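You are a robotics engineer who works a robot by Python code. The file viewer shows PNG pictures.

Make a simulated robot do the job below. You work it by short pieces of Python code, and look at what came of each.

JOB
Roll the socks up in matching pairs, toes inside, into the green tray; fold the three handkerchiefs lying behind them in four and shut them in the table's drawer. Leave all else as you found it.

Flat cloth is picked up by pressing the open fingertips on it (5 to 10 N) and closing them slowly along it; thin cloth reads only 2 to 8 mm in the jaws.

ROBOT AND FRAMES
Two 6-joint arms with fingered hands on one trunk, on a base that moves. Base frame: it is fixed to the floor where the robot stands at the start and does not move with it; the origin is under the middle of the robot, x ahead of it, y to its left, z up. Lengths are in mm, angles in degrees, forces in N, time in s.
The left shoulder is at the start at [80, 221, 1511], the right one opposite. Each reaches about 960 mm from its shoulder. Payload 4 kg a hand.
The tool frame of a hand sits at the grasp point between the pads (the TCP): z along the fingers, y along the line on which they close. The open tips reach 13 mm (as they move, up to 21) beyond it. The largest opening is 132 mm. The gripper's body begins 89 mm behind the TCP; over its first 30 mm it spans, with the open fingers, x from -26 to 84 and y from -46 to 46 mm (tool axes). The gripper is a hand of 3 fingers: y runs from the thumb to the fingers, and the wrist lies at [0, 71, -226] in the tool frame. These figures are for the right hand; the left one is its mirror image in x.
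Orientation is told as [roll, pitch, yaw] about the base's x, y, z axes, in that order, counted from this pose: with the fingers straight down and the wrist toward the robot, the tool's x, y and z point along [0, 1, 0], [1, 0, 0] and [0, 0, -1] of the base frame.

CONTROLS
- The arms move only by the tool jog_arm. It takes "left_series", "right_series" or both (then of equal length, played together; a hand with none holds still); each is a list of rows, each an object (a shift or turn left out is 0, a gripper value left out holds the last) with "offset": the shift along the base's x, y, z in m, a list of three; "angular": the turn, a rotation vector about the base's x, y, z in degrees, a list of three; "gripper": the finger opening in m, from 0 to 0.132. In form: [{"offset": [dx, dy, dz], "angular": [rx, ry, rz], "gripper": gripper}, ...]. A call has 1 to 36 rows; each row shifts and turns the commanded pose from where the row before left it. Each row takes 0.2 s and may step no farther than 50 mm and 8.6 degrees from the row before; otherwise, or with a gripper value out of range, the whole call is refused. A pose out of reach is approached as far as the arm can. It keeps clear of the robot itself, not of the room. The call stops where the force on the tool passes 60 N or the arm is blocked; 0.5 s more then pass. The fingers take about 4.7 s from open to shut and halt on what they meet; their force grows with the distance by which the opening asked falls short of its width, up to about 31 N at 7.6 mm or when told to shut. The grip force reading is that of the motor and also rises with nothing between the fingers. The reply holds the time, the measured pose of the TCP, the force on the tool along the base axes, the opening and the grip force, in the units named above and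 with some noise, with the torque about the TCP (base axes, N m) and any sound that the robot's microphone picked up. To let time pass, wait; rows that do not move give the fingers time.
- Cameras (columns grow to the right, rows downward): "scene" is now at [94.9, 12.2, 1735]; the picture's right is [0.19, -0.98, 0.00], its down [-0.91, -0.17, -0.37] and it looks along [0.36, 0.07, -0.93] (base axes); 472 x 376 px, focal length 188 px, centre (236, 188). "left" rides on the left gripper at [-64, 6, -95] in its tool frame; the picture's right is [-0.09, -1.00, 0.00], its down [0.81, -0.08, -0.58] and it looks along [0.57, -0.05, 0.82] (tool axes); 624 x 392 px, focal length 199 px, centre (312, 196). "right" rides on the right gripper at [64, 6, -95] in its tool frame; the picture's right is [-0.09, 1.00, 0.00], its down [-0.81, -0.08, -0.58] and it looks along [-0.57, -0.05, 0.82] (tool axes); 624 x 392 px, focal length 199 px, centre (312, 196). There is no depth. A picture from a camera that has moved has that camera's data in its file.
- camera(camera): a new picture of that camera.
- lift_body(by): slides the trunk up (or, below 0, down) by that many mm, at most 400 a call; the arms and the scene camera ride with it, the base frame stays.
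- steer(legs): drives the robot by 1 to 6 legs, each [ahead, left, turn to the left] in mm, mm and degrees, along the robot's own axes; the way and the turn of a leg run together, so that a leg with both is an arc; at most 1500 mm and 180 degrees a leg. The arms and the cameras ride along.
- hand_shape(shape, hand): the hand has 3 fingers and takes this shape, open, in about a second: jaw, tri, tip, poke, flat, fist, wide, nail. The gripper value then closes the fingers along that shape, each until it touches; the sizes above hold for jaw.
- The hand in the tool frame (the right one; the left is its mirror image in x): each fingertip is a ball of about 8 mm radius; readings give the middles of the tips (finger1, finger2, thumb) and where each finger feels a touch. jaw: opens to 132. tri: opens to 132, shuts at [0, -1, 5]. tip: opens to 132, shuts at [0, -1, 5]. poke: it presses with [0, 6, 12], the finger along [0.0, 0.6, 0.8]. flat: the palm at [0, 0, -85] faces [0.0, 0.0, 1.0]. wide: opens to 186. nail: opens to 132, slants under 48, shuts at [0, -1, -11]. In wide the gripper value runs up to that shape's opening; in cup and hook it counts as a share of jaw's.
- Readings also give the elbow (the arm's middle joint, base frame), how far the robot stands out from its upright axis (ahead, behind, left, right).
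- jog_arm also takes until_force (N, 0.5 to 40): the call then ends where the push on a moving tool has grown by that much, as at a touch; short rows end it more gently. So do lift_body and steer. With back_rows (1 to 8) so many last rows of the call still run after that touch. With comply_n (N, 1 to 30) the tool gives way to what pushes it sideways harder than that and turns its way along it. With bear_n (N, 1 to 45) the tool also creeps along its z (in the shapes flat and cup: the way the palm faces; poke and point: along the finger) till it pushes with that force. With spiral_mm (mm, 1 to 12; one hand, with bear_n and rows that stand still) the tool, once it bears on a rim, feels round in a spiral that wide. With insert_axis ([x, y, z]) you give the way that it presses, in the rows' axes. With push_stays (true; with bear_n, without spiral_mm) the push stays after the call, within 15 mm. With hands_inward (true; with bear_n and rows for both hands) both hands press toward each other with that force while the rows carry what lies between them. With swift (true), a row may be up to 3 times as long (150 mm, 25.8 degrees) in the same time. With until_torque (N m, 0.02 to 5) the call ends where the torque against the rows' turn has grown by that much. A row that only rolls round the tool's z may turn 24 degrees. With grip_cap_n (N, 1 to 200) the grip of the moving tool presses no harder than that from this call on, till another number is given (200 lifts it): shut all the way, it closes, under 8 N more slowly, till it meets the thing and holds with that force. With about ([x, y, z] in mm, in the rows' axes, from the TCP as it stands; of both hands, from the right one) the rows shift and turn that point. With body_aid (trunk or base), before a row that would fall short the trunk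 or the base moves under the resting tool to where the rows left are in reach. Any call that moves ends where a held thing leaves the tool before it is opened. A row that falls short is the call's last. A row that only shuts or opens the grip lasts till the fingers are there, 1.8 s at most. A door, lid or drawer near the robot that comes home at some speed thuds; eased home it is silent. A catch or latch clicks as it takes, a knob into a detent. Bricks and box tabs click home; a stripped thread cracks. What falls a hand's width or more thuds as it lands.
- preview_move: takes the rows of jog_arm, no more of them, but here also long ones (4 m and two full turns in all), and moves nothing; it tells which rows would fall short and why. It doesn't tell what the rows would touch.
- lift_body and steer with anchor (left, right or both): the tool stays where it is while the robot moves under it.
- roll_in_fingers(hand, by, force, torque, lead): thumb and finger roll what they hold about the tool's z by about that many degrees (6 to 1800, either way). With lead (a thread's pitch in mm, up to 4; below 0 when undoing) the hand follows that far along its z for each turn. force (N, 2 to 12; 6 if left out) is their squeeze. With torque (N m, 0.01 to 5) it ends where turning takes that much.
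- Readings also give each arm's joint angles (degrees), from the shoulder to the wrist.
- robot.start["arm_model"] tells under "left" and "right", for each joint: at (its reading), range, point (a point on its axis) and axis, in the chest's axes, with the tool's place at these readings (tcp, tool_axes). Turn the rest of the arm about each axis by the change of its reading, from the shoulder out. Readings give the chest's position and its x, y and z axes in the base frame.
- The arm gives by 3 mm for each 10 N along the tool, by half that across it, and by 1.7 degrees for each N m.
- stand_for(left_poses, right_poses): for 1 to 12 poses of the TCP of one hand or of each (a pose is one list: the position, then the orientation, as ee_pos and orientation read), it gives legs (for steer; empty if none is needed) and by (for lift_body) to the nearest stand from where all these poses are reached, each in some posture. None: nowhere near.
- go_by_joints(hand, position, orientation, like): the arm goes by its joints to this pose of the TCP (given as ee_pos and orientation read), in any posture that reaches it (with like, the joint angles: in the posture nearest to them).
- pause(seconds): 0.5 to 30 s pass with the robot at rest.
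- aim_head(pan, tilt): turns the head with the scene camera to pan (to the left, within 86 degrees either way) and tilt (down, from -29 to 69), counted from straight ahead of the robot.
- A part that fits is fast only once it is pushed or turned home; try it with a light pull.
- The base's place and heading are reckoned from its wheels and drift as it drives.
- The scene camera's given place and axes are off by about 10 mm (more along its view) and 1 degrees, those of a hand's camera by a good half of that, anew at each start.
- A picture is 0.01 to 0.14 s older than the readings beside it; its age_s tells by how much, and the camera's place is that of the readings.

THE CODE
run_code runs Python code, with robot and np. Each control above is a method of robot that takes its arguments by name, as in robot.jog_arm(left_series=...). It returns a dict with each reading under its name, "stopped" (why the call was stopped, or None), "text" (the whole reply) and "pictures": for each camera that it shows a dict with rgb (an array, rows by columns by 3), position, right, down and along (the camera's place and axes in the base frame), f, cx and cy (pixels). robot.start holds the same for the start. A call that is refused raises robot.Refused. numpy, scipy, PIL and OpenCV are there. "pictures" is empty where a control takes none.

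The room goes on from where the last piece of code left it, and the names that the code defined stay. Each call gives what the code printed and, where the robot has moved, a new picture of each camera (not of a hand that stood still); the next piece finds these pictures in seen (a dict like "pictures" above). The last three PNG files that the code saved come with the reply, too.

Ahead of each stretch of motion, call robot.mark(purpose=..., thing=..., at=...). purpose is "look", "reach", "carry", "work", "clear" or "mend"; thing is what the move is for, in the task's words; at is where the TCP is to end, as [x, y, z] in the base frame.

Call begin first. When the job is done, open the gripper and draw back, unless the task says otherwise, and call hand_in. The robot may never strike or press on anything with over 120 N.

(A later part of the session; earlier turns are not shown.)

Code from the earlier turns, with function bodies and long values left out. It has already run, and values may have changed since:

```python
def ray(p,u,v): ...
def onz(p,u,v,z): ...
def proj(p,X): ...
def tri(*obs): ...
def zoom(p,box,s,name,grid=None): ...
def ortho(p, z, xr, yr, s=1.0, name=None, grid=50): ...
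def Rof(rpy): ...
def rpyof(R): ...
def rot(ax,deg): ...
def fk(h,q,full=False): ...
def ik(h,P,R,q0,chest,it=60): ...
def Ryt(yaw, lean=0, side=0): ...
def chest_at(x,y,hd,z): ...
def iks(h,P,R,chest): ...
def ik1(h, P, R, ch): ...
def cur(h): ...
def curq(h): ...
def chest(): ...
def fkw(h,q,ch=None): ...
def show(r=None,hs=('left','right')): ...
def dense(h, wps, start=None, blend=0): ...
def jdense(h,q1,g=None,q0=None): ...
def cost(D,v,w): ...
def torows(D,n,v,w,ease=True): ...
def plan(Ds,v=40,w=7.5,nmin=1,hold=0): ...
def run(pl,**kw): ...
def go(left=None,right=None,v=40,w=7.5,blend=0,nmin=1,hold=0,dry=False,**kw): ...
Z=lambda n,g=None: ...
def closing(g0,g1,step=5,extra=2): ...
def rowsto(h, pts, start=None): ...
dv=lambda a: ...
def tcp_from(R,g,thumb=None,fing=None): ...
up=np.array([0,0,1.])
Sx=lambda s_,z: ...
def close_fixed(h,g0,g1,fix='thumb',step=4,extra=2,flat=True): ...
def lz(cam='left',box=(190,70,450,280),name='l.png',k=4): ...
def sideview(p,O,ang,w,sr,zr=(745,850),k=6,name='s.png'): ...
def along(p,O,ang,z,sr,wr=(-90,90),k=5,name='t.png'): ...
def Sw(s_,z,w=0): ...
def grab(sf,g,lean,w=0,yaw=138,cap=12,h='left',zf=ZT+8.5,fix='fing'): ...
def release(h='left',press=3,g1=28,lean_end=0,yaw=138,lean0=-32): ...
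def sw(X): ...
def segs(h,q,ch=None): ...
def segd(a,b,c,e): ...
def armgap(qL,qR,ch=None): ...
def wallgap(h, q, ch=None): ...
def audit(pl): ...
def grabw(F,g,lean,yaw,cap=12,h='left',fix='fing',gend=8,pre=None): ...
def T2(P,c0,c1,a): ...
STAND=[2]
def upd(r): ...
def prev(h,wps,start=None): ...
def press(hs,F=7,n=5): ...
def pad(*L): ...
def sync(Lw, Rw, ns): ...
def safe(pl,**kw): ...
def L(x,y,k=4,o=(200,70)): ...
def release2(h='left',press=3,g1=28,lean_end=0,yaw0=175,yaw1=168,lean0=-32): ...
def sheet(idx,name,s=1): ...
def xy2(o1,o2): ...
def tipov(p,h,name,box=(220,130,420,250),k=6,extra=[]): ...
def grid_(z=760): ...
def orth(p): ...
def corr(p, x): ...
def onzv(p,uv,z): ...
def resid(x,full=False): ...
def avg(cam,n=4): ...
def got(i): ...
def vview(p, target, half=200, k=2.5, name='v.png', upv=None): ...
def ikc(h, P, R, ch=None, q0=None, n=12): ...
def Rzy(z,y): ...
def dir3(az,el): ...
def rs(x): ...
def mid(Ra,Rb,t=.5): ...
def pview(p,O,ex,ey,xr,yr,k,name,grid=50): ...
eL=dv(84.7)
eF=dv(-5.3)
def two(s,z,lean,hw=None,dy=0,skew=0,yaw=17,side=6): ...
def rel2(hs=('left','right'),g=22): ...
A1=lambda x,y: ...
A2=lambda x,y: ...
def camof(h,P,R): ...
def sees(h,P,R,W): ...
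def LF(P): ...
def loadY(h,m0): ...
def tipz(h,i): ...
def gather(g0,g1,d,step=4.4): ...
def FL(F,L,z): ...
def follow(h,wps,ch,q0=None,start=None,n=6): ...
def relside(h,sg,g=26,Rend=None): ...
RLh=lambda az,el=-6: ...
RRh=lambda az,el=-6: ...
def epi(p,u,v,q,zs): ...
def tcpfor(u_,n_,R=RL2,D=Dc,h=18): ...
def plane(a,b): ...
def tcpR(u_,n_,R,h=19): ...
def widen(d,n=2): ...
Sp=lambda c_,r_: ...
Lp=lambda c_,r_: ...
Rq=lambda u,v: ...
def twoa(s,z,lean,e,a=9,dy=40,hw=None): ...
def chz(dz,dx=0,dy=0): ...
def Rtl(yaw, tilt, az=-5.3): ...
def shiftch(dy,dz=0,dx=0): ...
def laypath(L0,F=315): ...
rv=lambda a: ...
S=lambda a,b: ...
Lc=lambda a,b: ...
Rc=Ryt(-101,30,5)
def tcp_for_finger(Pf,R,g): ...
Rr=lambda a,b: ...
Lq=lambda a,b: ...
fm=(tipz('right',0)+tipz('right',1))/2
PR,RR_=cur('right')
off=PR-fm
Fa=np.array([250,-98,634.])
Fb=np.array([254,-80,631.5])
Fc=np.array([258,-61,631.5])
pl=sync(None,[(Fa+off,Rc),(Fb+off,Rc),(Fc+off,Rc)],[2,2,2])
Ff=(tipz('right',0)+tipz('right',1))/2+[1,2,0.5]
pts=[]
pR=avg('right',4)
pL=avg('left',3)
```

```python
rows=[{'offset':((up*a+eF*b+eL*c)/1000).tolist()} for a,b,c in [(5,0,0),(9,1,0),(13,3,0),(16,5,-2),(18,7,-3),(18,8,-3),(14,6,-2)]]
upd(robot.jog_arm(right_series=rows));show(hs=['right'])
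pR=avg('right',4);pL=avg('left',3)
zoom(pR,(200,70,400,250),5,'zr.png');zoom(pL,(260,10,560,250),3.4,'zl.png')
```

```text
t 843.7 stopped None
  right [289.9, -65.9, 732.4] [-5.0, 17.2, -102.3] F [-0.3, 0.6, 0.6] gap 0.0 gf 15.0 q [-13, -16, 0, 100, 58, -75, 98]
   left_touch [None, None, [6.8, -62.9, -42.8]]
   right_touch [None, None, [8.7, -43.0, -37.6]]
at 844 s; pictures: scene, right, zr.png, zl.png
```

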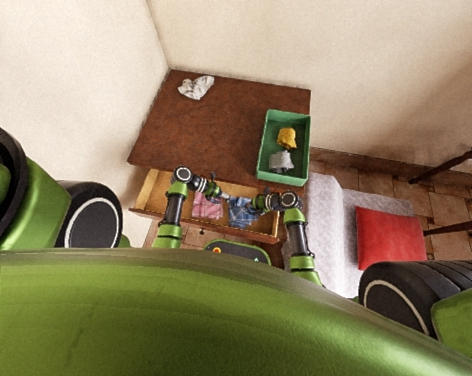

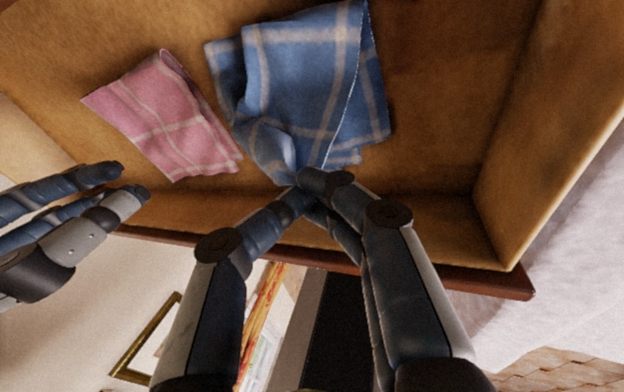

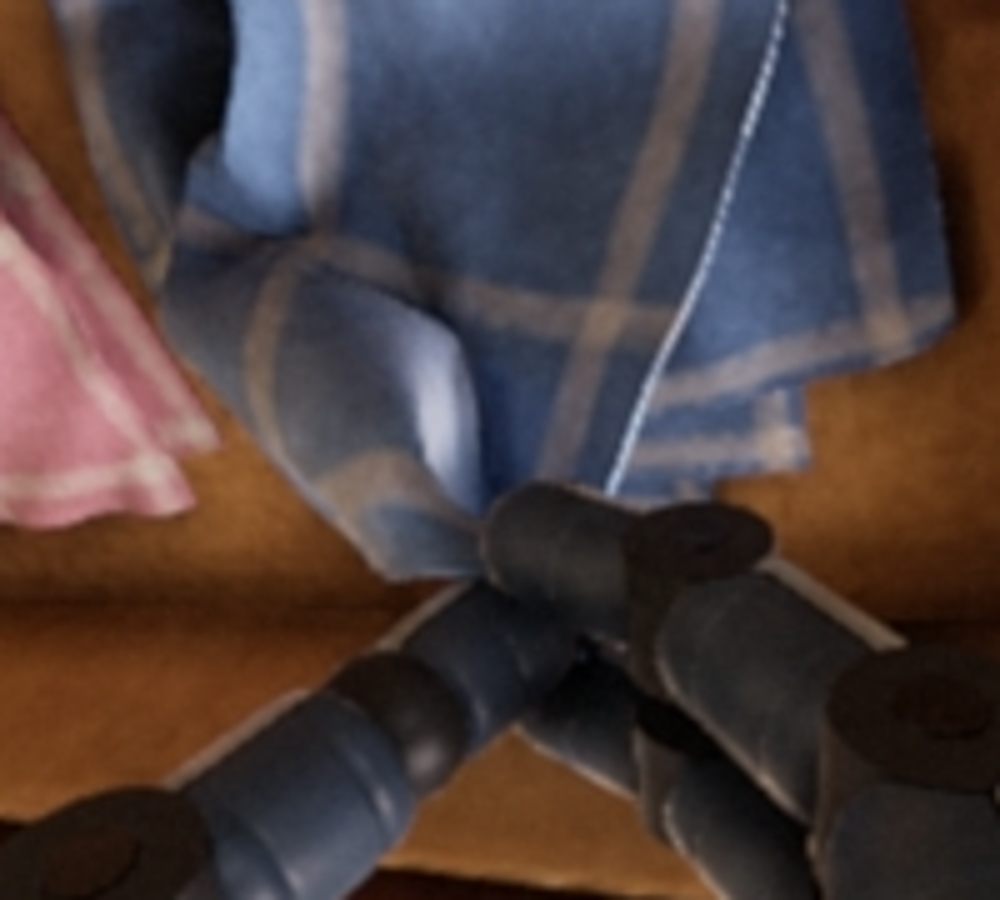

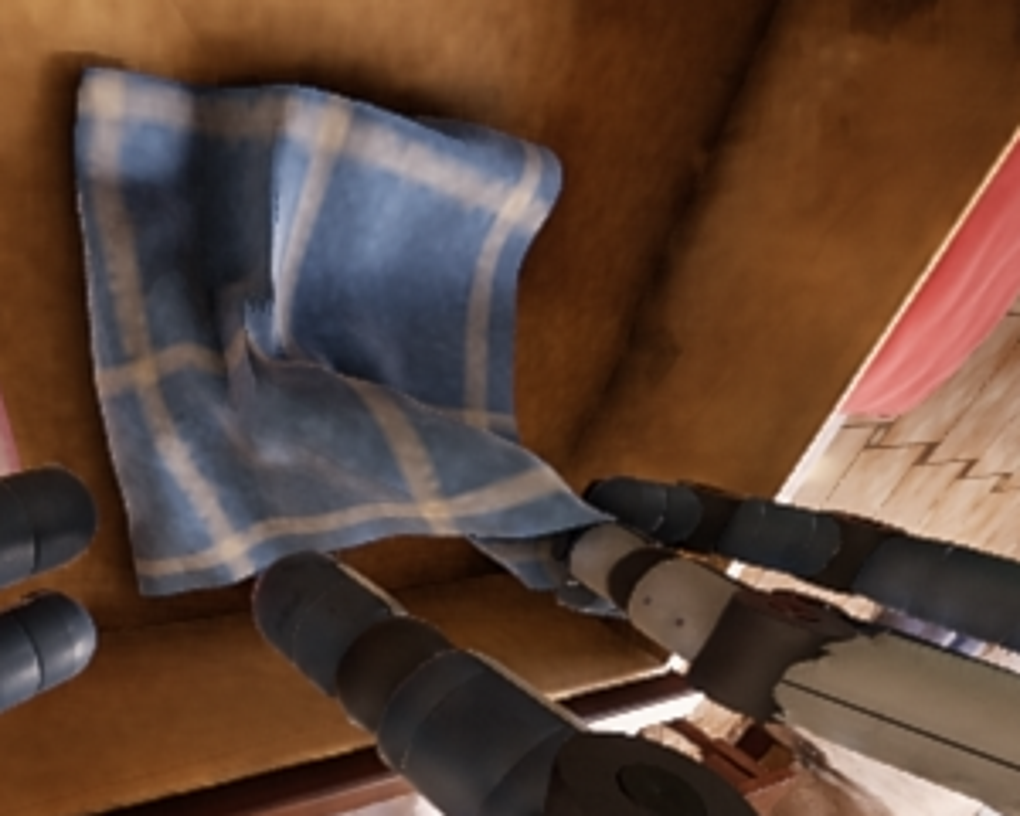

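```python
RRc=cur('right')[1];RLc=cur('left')[1]
c0=chest()[0];print(c0)
Rh=Ryt(0,-72,4)
for A,B,C in [((310,-75,860),(340,-90,1000),(400,-110,1125)),((310,-75,860),(360,-90,1000),(450,-110,1135))]:
  for Ra,Rb in [(Rtl(-80,18),Rtl(-40,48)),(Rtl(-90,25),Rtl(-50,55))]:
    W=[(np.array(A,float),Ra),(np.array(B,float),Rb),(np.array(C,float),Rh)]
    print(follow('right',W,chest()),prev('right',W))
Pw=c0*[1,1,0]+eF*510+eL*170+up*880;Rw_=RLh(-25,-26)
for Rm_ in (Rtl(60,25),Rtl(40,35)):
    W=[(np.array([340,120,850.]),Rm_),(np.array([420,150,885.]),mid(Rm_,Rw_,.55)),(Pw,Rw_)]
    print(Pw,follow('left',W,chest()),prev('left',W))
print(np.round(Rw_,2))
```

```text
[ -42.8   -4.  1371.5]
[([-27, -17, 0, 127, 31, -86, 100], True, 20), ([-36, -14, 0, 145, 11, -108, 66], True, 2), ([-40, -3, 0, 147, -23, -115, 16], False, 0)] right hand would fall short: row 3 (row 3: joint 3, 5 at its end (1 is at the shoulder); short by 105.0 mm and 36.0 degrees; the last pose is in reach with the trunk moved by 50.0 mm; with body_aid the robot looks for a place from which the rows are in reach)
[([-31, -23, 0, 129, 26, -70, 105], True, 18), ([-38, -22, 0, 146, 8, -90, 71], True, 1), ([-40, -3, 0, 147, -23, -115, 16], False, 0)] right hand would fall short: row 3 (row 3: joint 3 at its end (1 is at the shoulder); short by 127.0 mm and 48.0 degrees; the last pose is in reach with the trunk moved by 50.0 mm; with body_aid the robot looks for a place from which the rows are in reach)
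[([-27, -17, 0, 127, 31, -86, 100], True, 20), ([-34, -11, 0, 143, 12, -108, 64], True, 4), ([-34, 5, 0, 144, -20, -115, 12], False, 0)] right hand would fall short: row 3 (row 3: joint 5 at its end (1 is at the shoulder); short by 110.0 mm and 32.0 degrees; the last pose is in reach with the trunk moved by 50.0 mm; with body_aid the robot looks for a place from which the rows are in reach)
[([-31, -23, 0, 129, 26, -70, 105], True, 18), ([-36, -19, 0, 144, 9, -91, 69], True, 3), ([-34, 5, 0, 144, -20, -115, 12], False, 0)] right hand would fall short: row 3 (row 3: joint 3, 5 at its end (1 is at the shoulder); short by 45.0 mm and 15.0 degrees; the last pose is in reach with the trunk moved by 50.0 mm; with body_aid the robot looks for a place from which the rows are in reach)
[480.72259594 118.16419909 880.        ] [([2, -24, 0, 129, 36, -98, 64], True, 16), ([20, -20, 0, 124, 53, -96, 39], True, 17), ([18, -16, 0, 109, 66, -84, 20], True, 21)] every row is in reach
[480.72259594 118.16419909 880.        ] [([-2, -28, 0, 131, 27, -97, 44], True, 16), ([20, -20, 0, 124, 49, -97, 28], True, 17), ([18, -16, 0, 109, 66, -84, 20], True, 20)] every row is in reach
[[-0.36  0.46  0.81]
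 [ 0.27  0.88 -0.38]
 [-0.89  0.08 -0.44]]
at 844 s; pictures: scene
```

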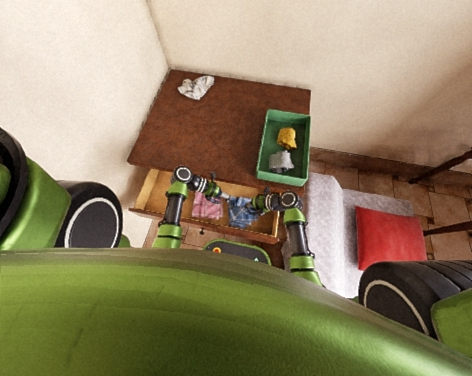

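```python
Wr=[(np.array([312,-72,860.]),Rtl(-86,20),None),(np.array([362,-85,990.]),Rtl(-52,48),None)]
Rm_=Rtl(60,25);Pw=np.array([485,135,860.])
Wl=[(np.array([340,125,850.]),Rm_,40),(np.array([420,150,870.]),mid(Rm_,Rw_,.55),44),(Pw,Rw_,44)]
print(follow('right',[w[:2] for w in Wr],chest()),follow('left',[w[:2] for w in Wl],chest()))
robot.mark(purpose='mend',thing='blue handkerchief (lift it out to spread it again)',at=[362,-85,1100])
safe(plan({'right':dense('right',Wr,blend=50),'left':dense('left',Wl,blend=50)},v=30))
upd(robot.lift_body(by=110));show();print(chest()[0])
ps=avg('scene',4);pR=avg('right',3);pL=avg('left',3)
zoom(ps,(170,140,330,260),6,'zs.png')
```

```text
[([-29, -19, 0, 127, 29, -79, 104], True, 20), ([-33, -14, 0, 142, 15, -97, 73], True, 5)] [([3, -24, 0, 129, 36, -99, 63], True, 16), ([20, -20, 0, 121, 52, -95, 37], True, 17), ([22, -14, 0, 105, 67, -85, 16], True, 22)]
rows 13 min arm gap 79 (row 0), wall gap 273, min z L 760 R 745
t 849.0 stopped None
  left [485.0, 135.3, 968.9] [-63.7, -5.1, 62.6] F [3.8, 1.0, -0.4] gap 42.9 gf 0.1 q [22, -15, 0, 105, 67, -85, 16]
  right [362.2, -85.0, 1099.1] [38.9, -30.8, -63.2] F [-0.9, 1.0, 0.2] gap 0.0 gf 15.2 q [-34, -15, 0, 142, 14, -97, 73]
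   left_touch [None, None, [6.8, -62.9, -42.8]]
   right_touch [None, None, [8.7, -43.0, -37.6]]
[ -42.8   -3.8 1481.5]
at 849 s; pictures: scene, right, left, zs.png
```

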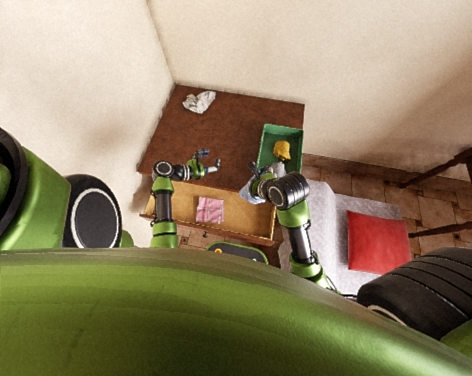

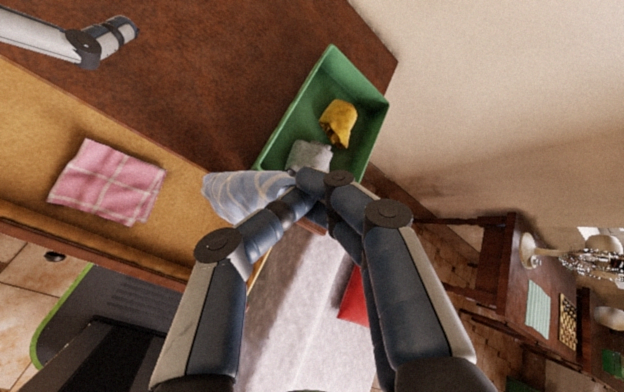

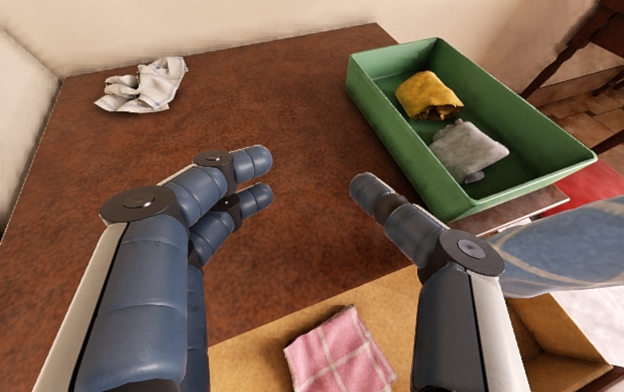

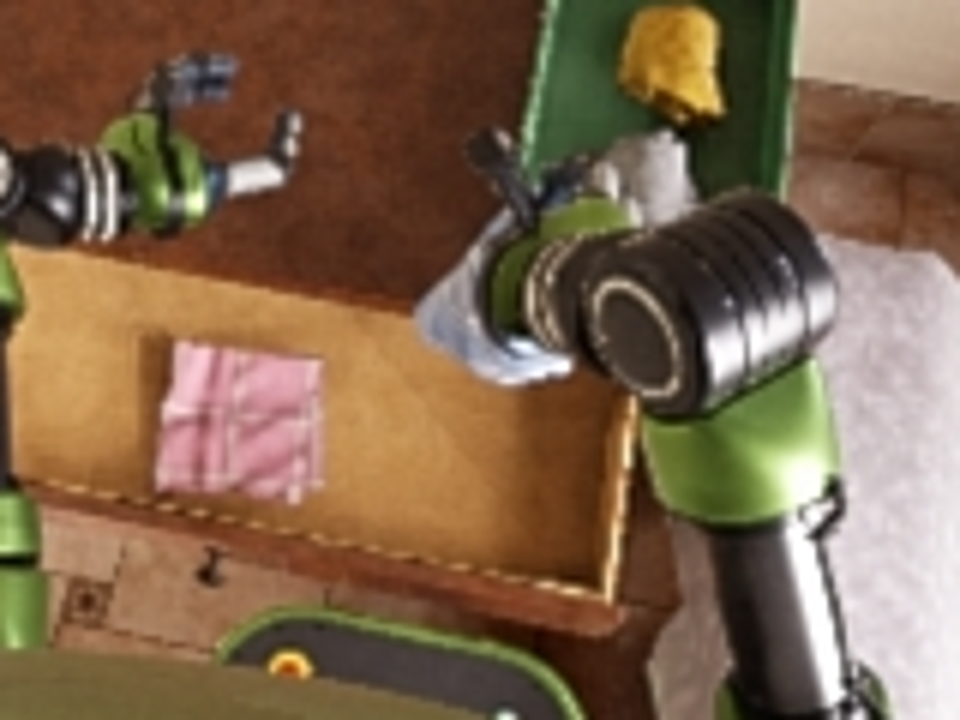

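```python
robot.mark(purpose='carry',thing='blue handkerchief over the table',at=[560,130,1195])
upd(robot.steer(legs=[[0,215,0]]));STAND[0]+=1
PR,RR_=cur('right');print(PR,chest()[0])
Rh=Ryt(0,-70,2)
Wr=[(PR+[55,0,75],Rtl(-28,62),None),(np.array([560,135,1195.]),Rh,None)]
print(follow('right',[w[:2] for w in Wr],chest()))
safe(plan({'right':dense('right',Wr,blend=50)},v=28));show()
ps=avg('scene',4);pR=avg('right',3);pL=avg('left',3)
zoom(ps,(170,90,330,230),6,'zs.png')
```

```text
[ 384.   124.8 1099.8] [ -21.   204.9 1481.5]
[([-36, -3, 0, 142, -2, -111, 49], True, 4), ([-32, 11, 0, 124, -15, -108, 17], True, 3)]
rows 9 min arm gap 189 (row 8), wall gap 62, min z L 970 R 1110
t 854.3 stopped None
  left [506.8, 346.3, 969.6] [-63.7, -5.1, 62.8] F [3.7, 1.1, -0.1] gap 42.9 gf 0.1 q [22, -15, 0, 106, 67, -85, 16]
  right [560.7, 136.1, 1194.5] [-6.1, -69.8, 5.6] F [-2.1, 1.6, 0.7] gap 0.0 gf 14.6 q [-32, 11, 0, 125, -15, -108, 17]
   left_touch [None, None, [6.8, -62.9, -42.8]]
   right_touch [None, None, [8.7, -43.0, -37.6]]
at 855 s; pictures: scene, right, left, zs.png
```

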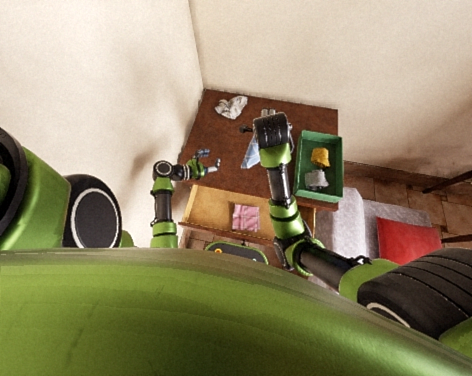

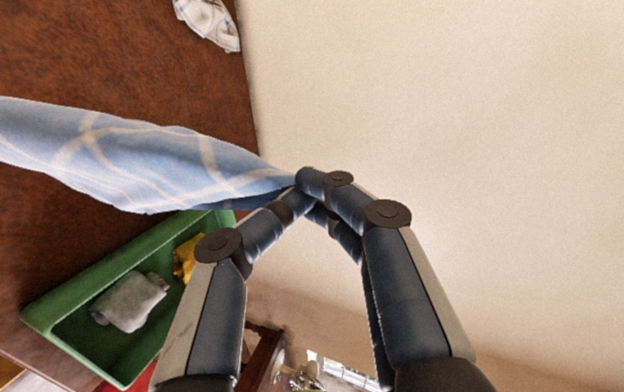

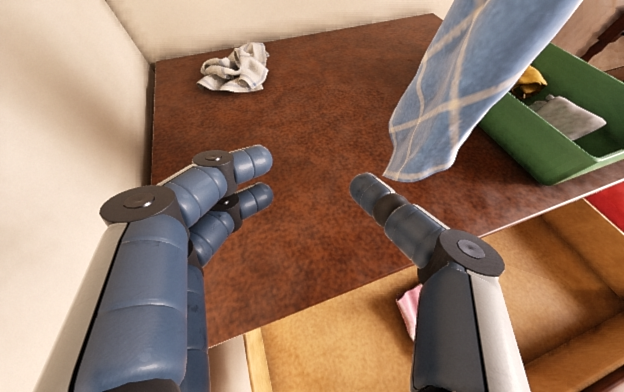

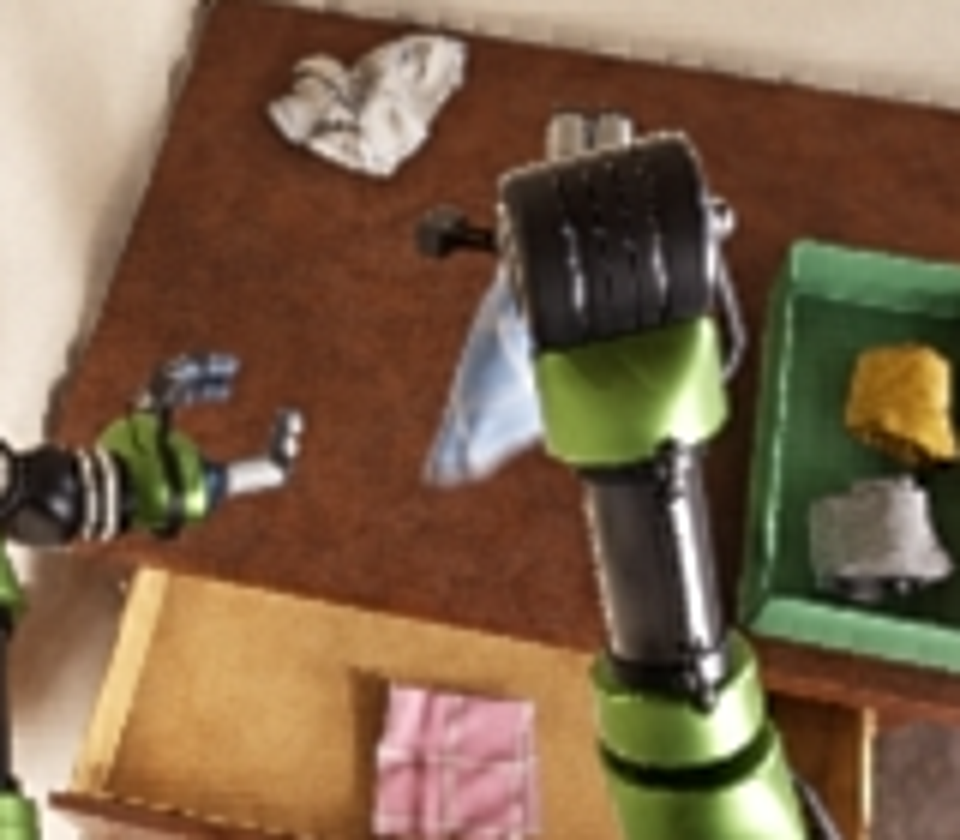

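```python
pL=avg('left',6);pR=avg('right',6)
f=vview(pL,(570,135,960),(130,200),2.5,'v.png')
zoom(pR,(0,60,330,250),3.4,'zr.png')
print(pL['position'],pR['position'])
```

```text
[ 456.59713976  369.76463205 1062.97203362] [ 469.91711222  208.33966842 1232.23539189]
at 858 s; pictures: v.png, zr.png
```

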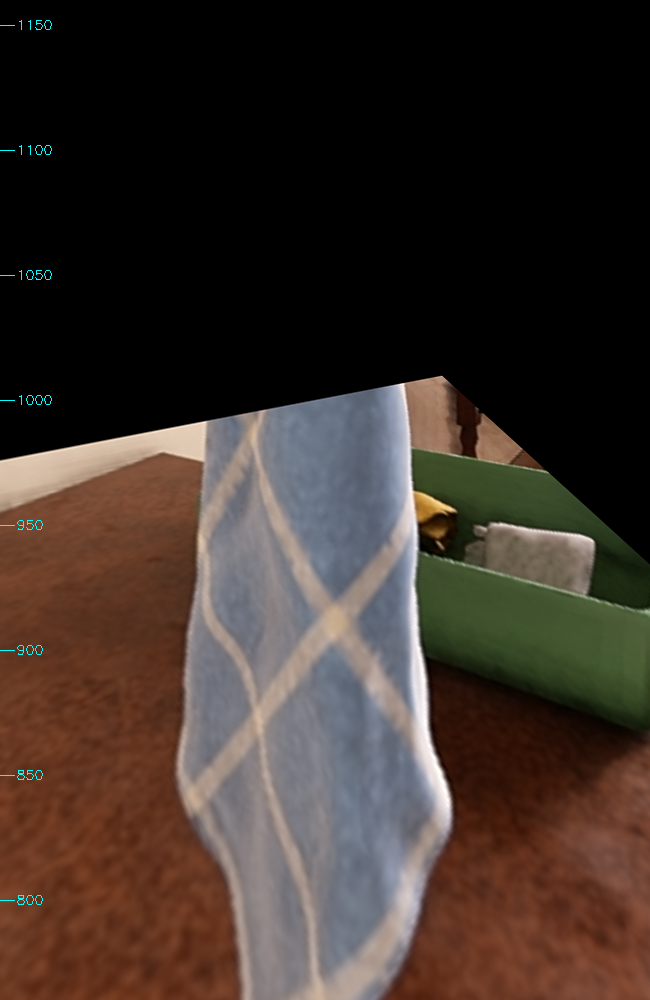

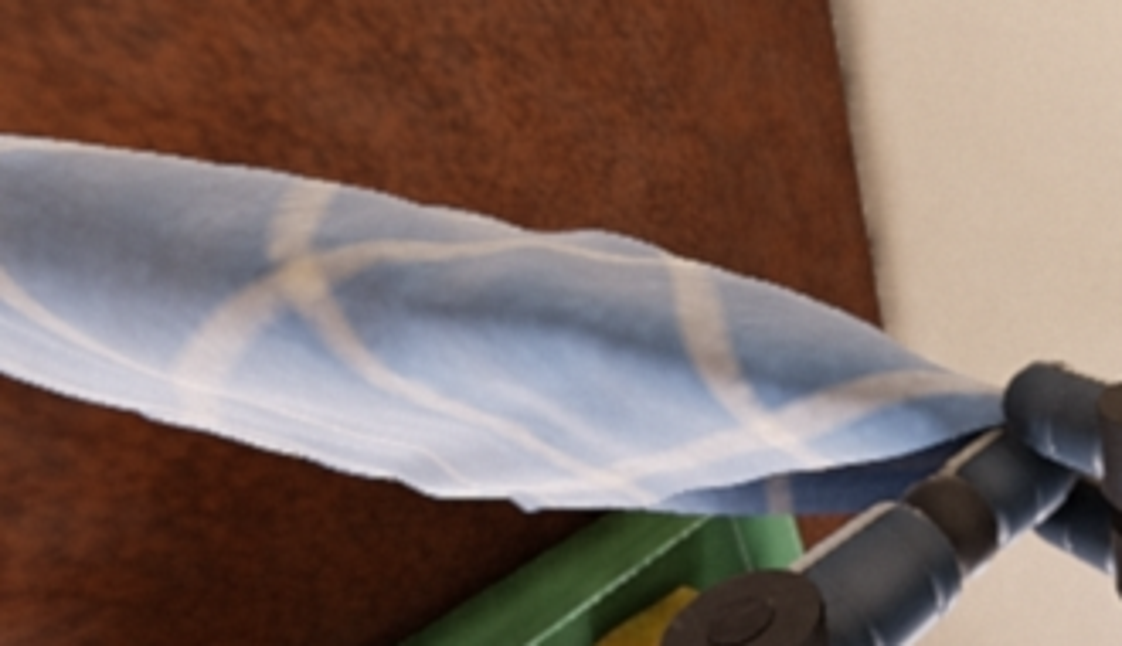

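```python
print([ (j['range']) for j in robot.start['arm_model']['right']['joints']] if 'joints' in robot.start['arm_model']['right'] else robot.start['arm_model']['right'].keys())
PR,RR_=cur('right')
for P in ((600,120,1190),(620,90,1185)):
  for t in (30,45,55):
    W=[(PR*.5+np.array(P)*.5,Rtl(-50,(70+t)/2+3)),(np.array(P,float),Rtl(-100,t)),(np.array(P,float),Rtl(-135,t)),(np.array(P,float),Rtl(-165,t))]
    print(P,t,follow('right',W,chest()))
```

```text
dict_keys(['at', 'range', 'point', 'axis', 'slides', 'tcp', 'tool_axes'])
(600, 120, 1190) 30 [([-22, 18, 0, 120, 18, -107, 64], True, 4), ([-17, 25, 0, 113, 30, -94, 114], True, 9), ([-20, 19, 0, 117, 13, -75, 144], True, 24), ([-25, 18, 0, 118, -10, -67, 172], False, 0)]
(600, 120, 1190) 45 [([-23, 14, 0, 123, 14, -99, 60], True, 7), ([-18, 16, 0, 119, 26, -80, 104], True, 18), ([-22, 10, 0, 121, 11, -57, 137], True, 26), ([-27, 9, 0, 120, -18, -47, 172], False, 0)]
(600, 120, 1190) 55 [([-24, 11, 0, 124, 12, -93, 57], True, 8), ([-19, 10, 0, 121, 25, -69, 97], True, 24), ([-23, 5, 0, 121, 11, -43, 132], True, 25), ([-28, 4, 0, 120, -27, -33, 172], False, 0)]
(620, 90, 1185) 30 [([-20, 19, 0, 119, 19, -107, 62], True, 4), ([-13, 26, 0, 109, 33, -94, 110], True, 9), ([-15, 20, 0, 114, 18, -74, 140], True, 25), ([-20, 18, 0, 115, -6, -65, 172], False, 0)]
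(620, 90, 1185) 45 [([-21, 14, 0, 121, 16, -99, 58], True, 7), ([-14, 17, 0, 116, 30, -80, 100], True, 19), ([-17, 11, 0, 119, 17, -56, 132], True, 28), ([-22, 10, 0, 118, -11, -45, 172], False, 0)]
(620, 90, 1185) 55 [([-22, 11, 0, 123, 14, -93, 55], True, 8), ([-15, 11, 0, 118, 30, -69, 93], True, 25), ([-18, 6, 0, 119, 19, -43, 125], True, 28), ([-23, 5, 0, 117, -18, -30, 172], False, 0)]
at 858 s; pictures: none, as the robot has not moved
```

```python
P=np.array([615,105,1190.])
Wr=[(PR*.55+P*.45,Rtl(-48,60),None),(PR*.15+P*.85,Rtl(-98,48),None),(P,Rtl(-145,42),None)]
print(follow('right',[w[:2] for w in Wr],chest()))
robot.mark(purpose='work',thing='blue handkerchief (turn its corners to the left hand)',at=P.tolist())
safe(plan({'right':dense('right',Wr,blend=10)},v=28));show()
robot.pause(seconds=1.0)
ps=avg('scene',4);pR=avg('right',4);pL=avg('left',4)
zoom(ps,(200,90,330,210),7,'zs.png');f=vview(pL,(615,105,940),(130,170),2.8,'v.png')
```

```text
[([-22, 15, 0, 122, 15, -101, 58], True, 7), ([-17, 15, 0, 119, 27, -79, 99], True, 17), ([-20, 12, 0, 119, 7, -56, 148], True, 24)]
rows 21 min arm gap 193 (row 0), wall gap 61, min z L 970 R 1190
t 862.9 stopped None
  left [506.8, 346.1, 969.6] [-63.7, -5.1, 62.8] F [3.6, 0.9, 0.1] gap 42.9 gf 0.1 q [22, -15, 0, 106, 67, -85, 16]
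  right [614.6, 105.0, 1189.9] [30.3, 30.6, -136.8] F [-1.4, 0.8, 0.6] gap 0.0 gf 14.9 q [-21, 12, 0, 120, 6, -56, 149]
   left_touch [None, None, [6.8, -62.9, -42.8]]
   right_touch [None, None, [8.7, -43.0, -37.6]]
at 865 s; pictures: scene, right, zs.png, v.png
```

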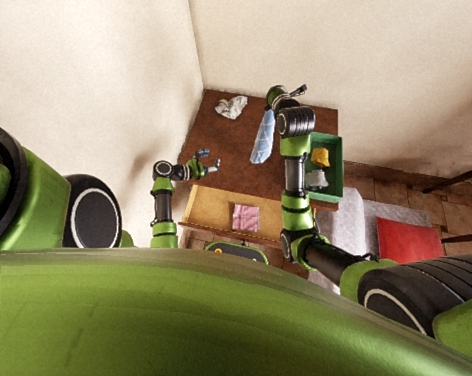

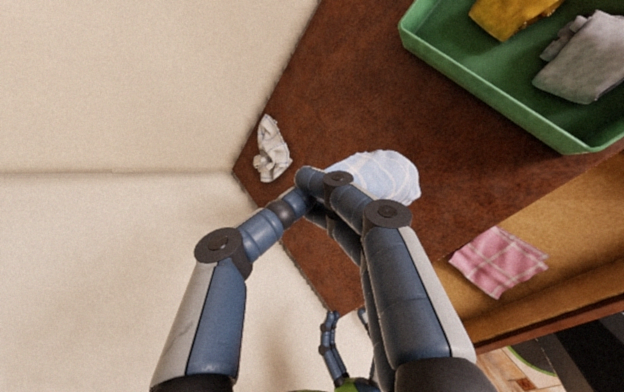

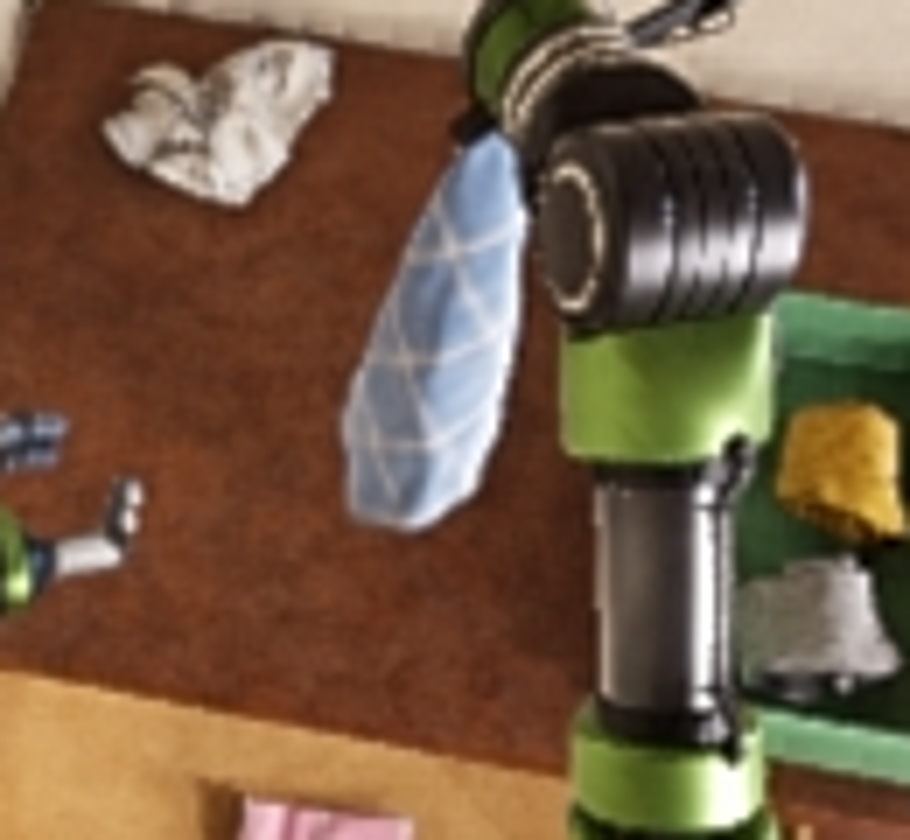

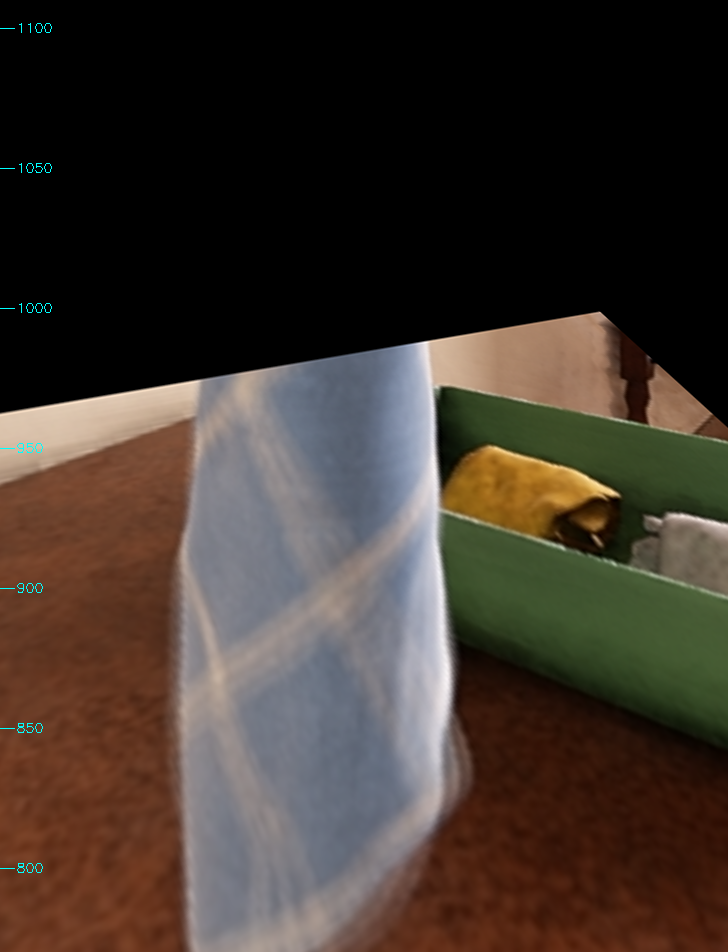

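```python
upd(robot.pause(seconds=1.5))
ps=avg('scene',4);pR=avg('right',4);pL=avg('left',4)
zoom(ps,(200,90,330,210),7,'zs.png');f=vview(pL,(615,105,900),(130,170),2.8,'v.png');zoom(pR,(270,120,450,250),6,'zr.png')
```

```text
at 871 s; pictures: scene, zs.png, v.png, zr.png
```

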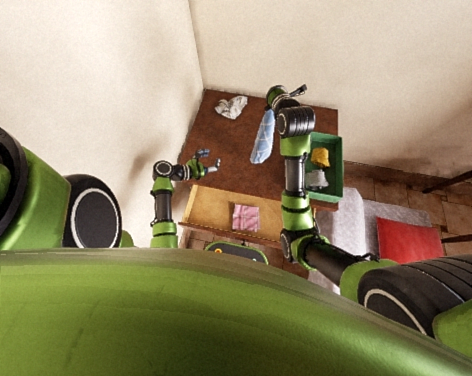

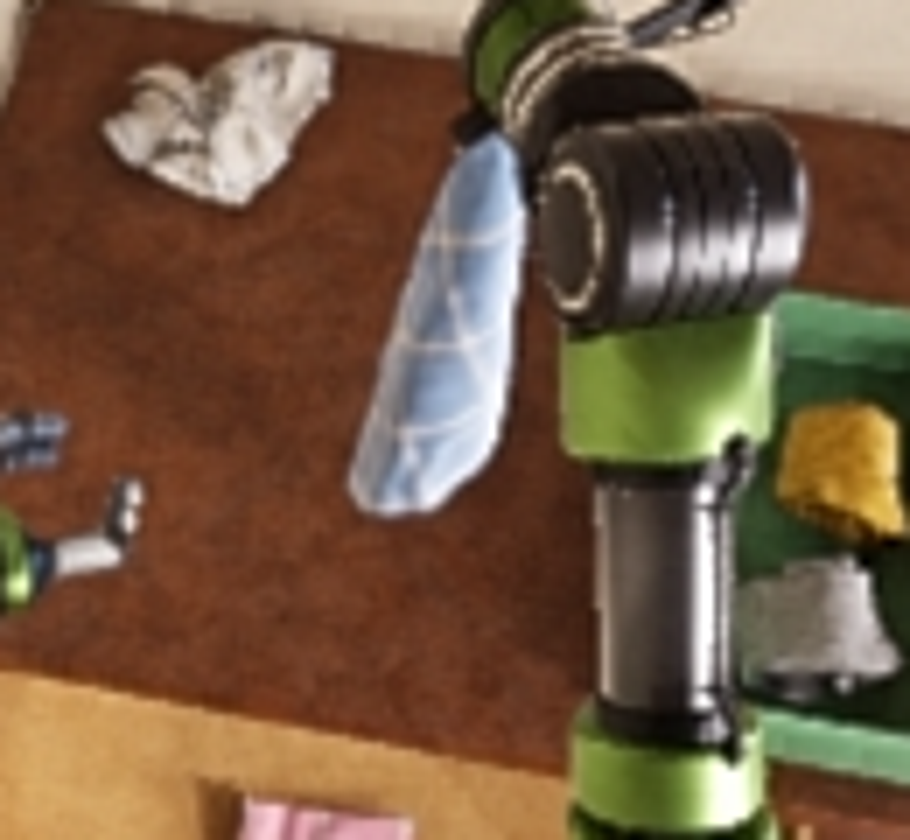

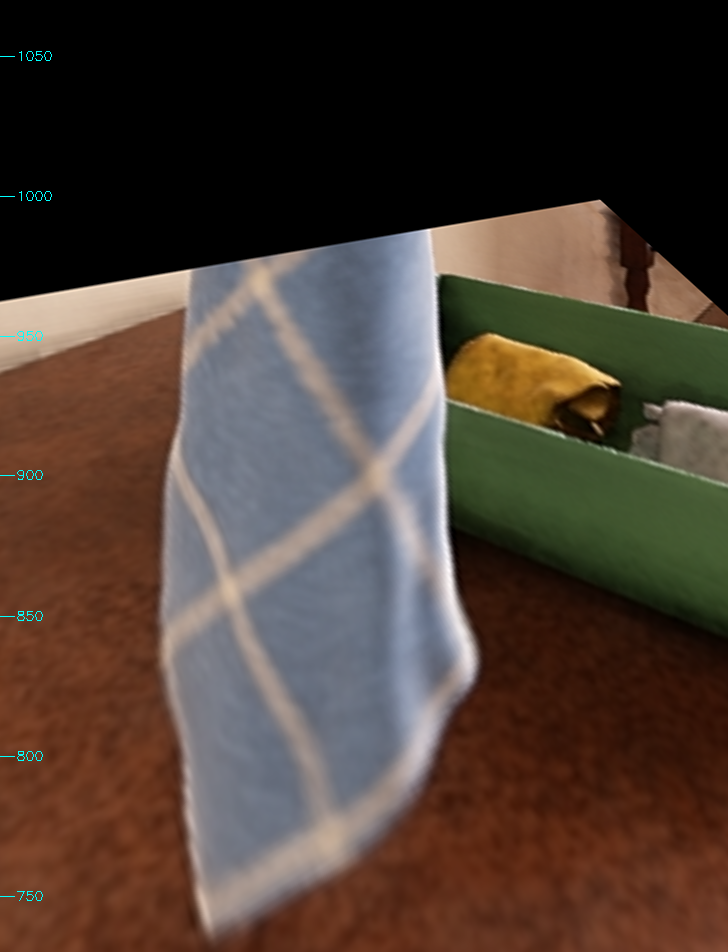

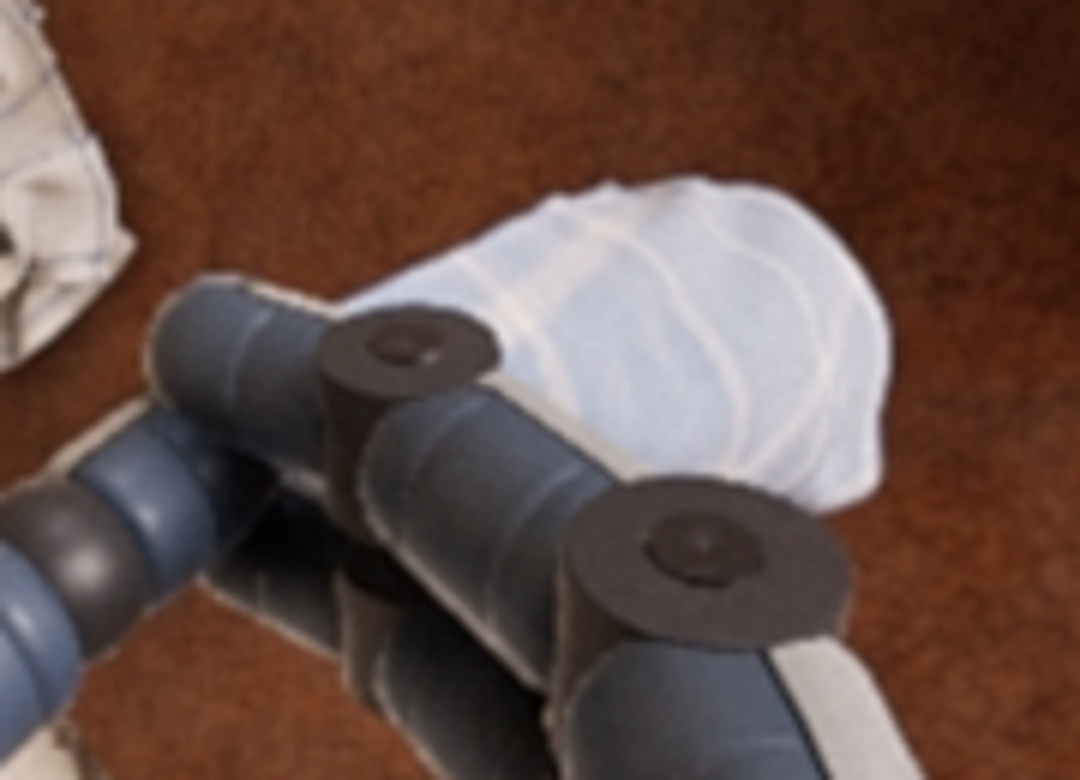

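```python
PR,RR_=cur('right')
P=np.array([612,105,1188.])
Wr=[(P,Rtl(-152,6),None)]
print(follow('right',[w[:2] for w in Wr],chest()))
safe(plan({'right':dense('right',Wr)},v=28,w=6));show(hs=['right'])
upd(robot.pause(seconds=2))
ps=avg('scene',2);pR=avg('right',2);pL=avg('left',2)
zoom(ps,(200,90,330,210),7,'zs.png');f=vview(pL,(615,105,900),(130,170),2.8,'v.png');zoom(pR,(230,100,450,260),5,'zr.png')
```

```text
[([-17, 33, 0, 103, 10, -91, 166], True, 6)]
rows 8 min arm gap 267 (row 0), wall gap 61, min z L 970 R 1188
t 873.8 stopped None
  right [611.4, 104.2, 1188.1] [3.3, 5.0, -151.9] F [-0.1, -0.1, 0.2] gap 0.0 gf 15.4 q [-17, 33, 0, 104, 10, -92, 166]
   left_touch [None, None, [6.8, -62.9, -42.8]]
   right_touch [None, None, [8.7, -43.0, -37.6]]
at 876 s; pictures: scene, right, zs.png, v.png, zr.png
```

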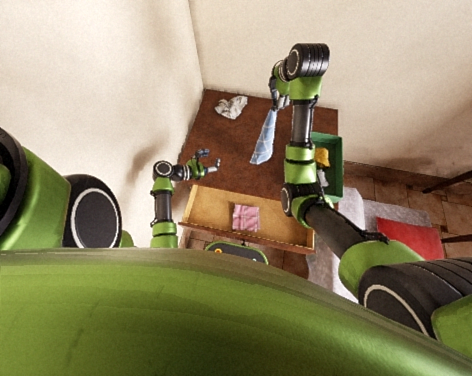

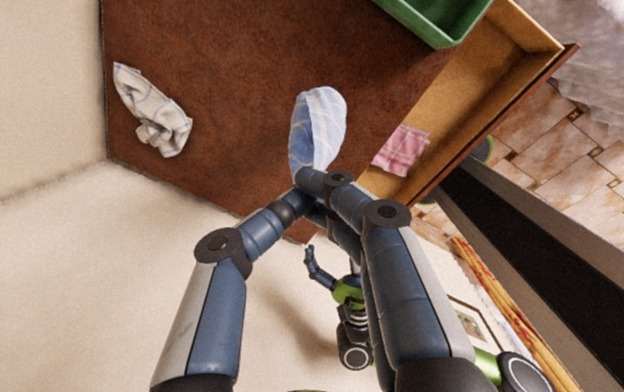

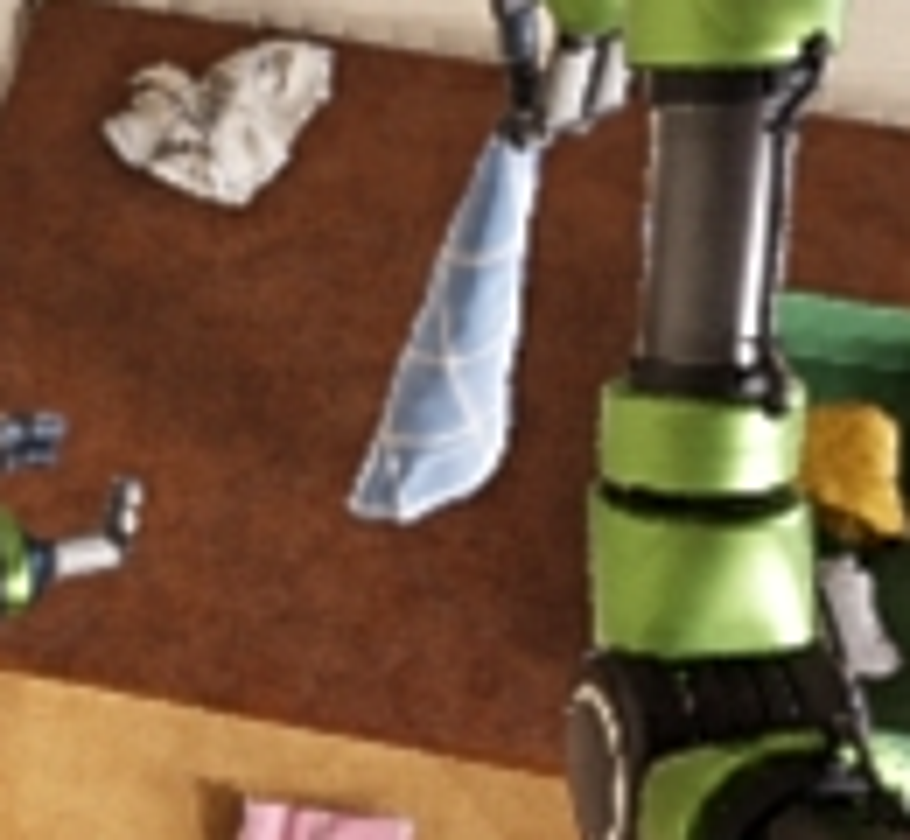

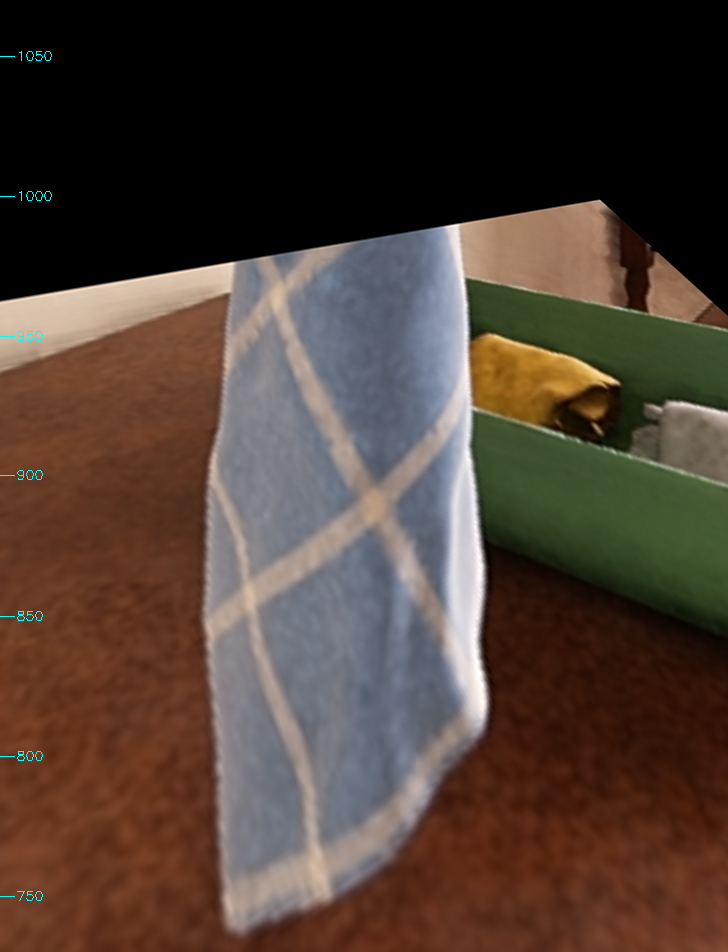

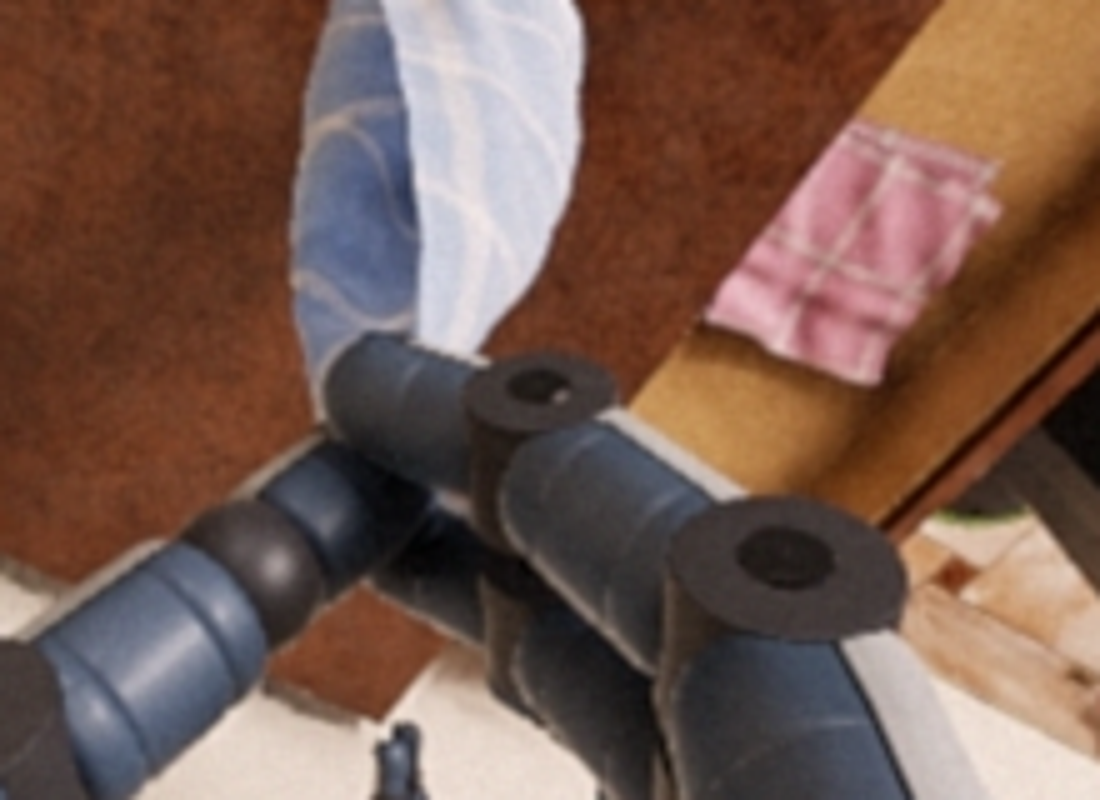

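```python
print(robot.start['arm_model']['right']['range'],robot.start['arm_model']['right']['slides'])
for P in ((612,105,1180),(690,60,1180),(740,60,1180)):
  for dz in (0,60):
    ch=shiftch(0,dz);q=curq('right');res=[]
    q,ok,m=ik('right',np.array(P,float),Rtl(-150,6),q,ch)
    for yaw in (-120,-90,-70,-50,-30,-10,10):
        for t in range(0,75,5):
            q2,ok,m=ik('right',np.array(P,float),Rtl(yaw,t),q,ch)
            if ok and m>=3: res.append((yaw,t));q=q2;break
    print(P,dz,res)
```

```text
[[-107.0, 107.0], [-66.0, 124.0], [0.0, 0.0], [2.0, 147.0], [-164.0, 164.0], [-115.0, 115.0], [-172.0, 172.0]] [False, False, False, False, False, False, False]
(612, 105, 1180) 0 [(-120, 0), (-90, 10), (-70, 30), (-50, 50), (-30, 60), (-10, 65), (10, 65)]
(612, 105, 1180) 60 [(-120, 0), (-90, 0), (-70, 20), (-50, 40), (-30, 50), (-10, 55), (10, 60)]
(690, 60, 1180) 0 [(-120, 0), (-90, 0), (-70, 25), (-50, 40), (-30, 55), (-10, 60), (10, 60)]
(690, 60, 1180) 60 [(-120, 0), (-90, 0), (-70, 0), (-50, 30), (-30, 45), (-10, 50), (10, 50)]
(740, 60, 1180) 0 [(-120, 0), (-90, 0), (-70, 5), (-50, 10), (-30, 45), (-10, 55), (10, 55)]
(740, 60, 1180) 60 [(-120, 0), (-90, 0), (-70, 10), (-50, 15), (-30, 15), (-10, 40), (10, 45)]
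at 876 s; pictures: none, as the robot has not moved
```

```python
Wr=[(np.array([700,75,1184.]),Rtl(-105,5),None),(np.array([745,60,1182.]),Rtl(-56,12),None)]
Wr2=[(np.array([745,65,1184.]),Rtl(-42,30),None),(np.array([720,85,1186.]),Rtl(-22,53),None),(np.array([650,115,1188.]),Ryt(3,-70,0),None)]
print(follow('right',[w[:2] for w in Wr+Wr2],chest()));print(prev('right',[w[:2] for w in Wr+Wr2]))
```

```text
[([-9, 50, 0, 69, 38, -98, 119], True, 14), ([-8, 68, 0, 35, 34, -110, 65], True, 5), ([-11, 53, 0, 64, 25, -114, 51], True, 1), ([-16, 37, 0, 89, 7, -110, 31], True, 0), ([-23, 19, 0, 111, -7, -101, 11], True, 6)]
every row is in reach
at 876 s; pictures: scene
```

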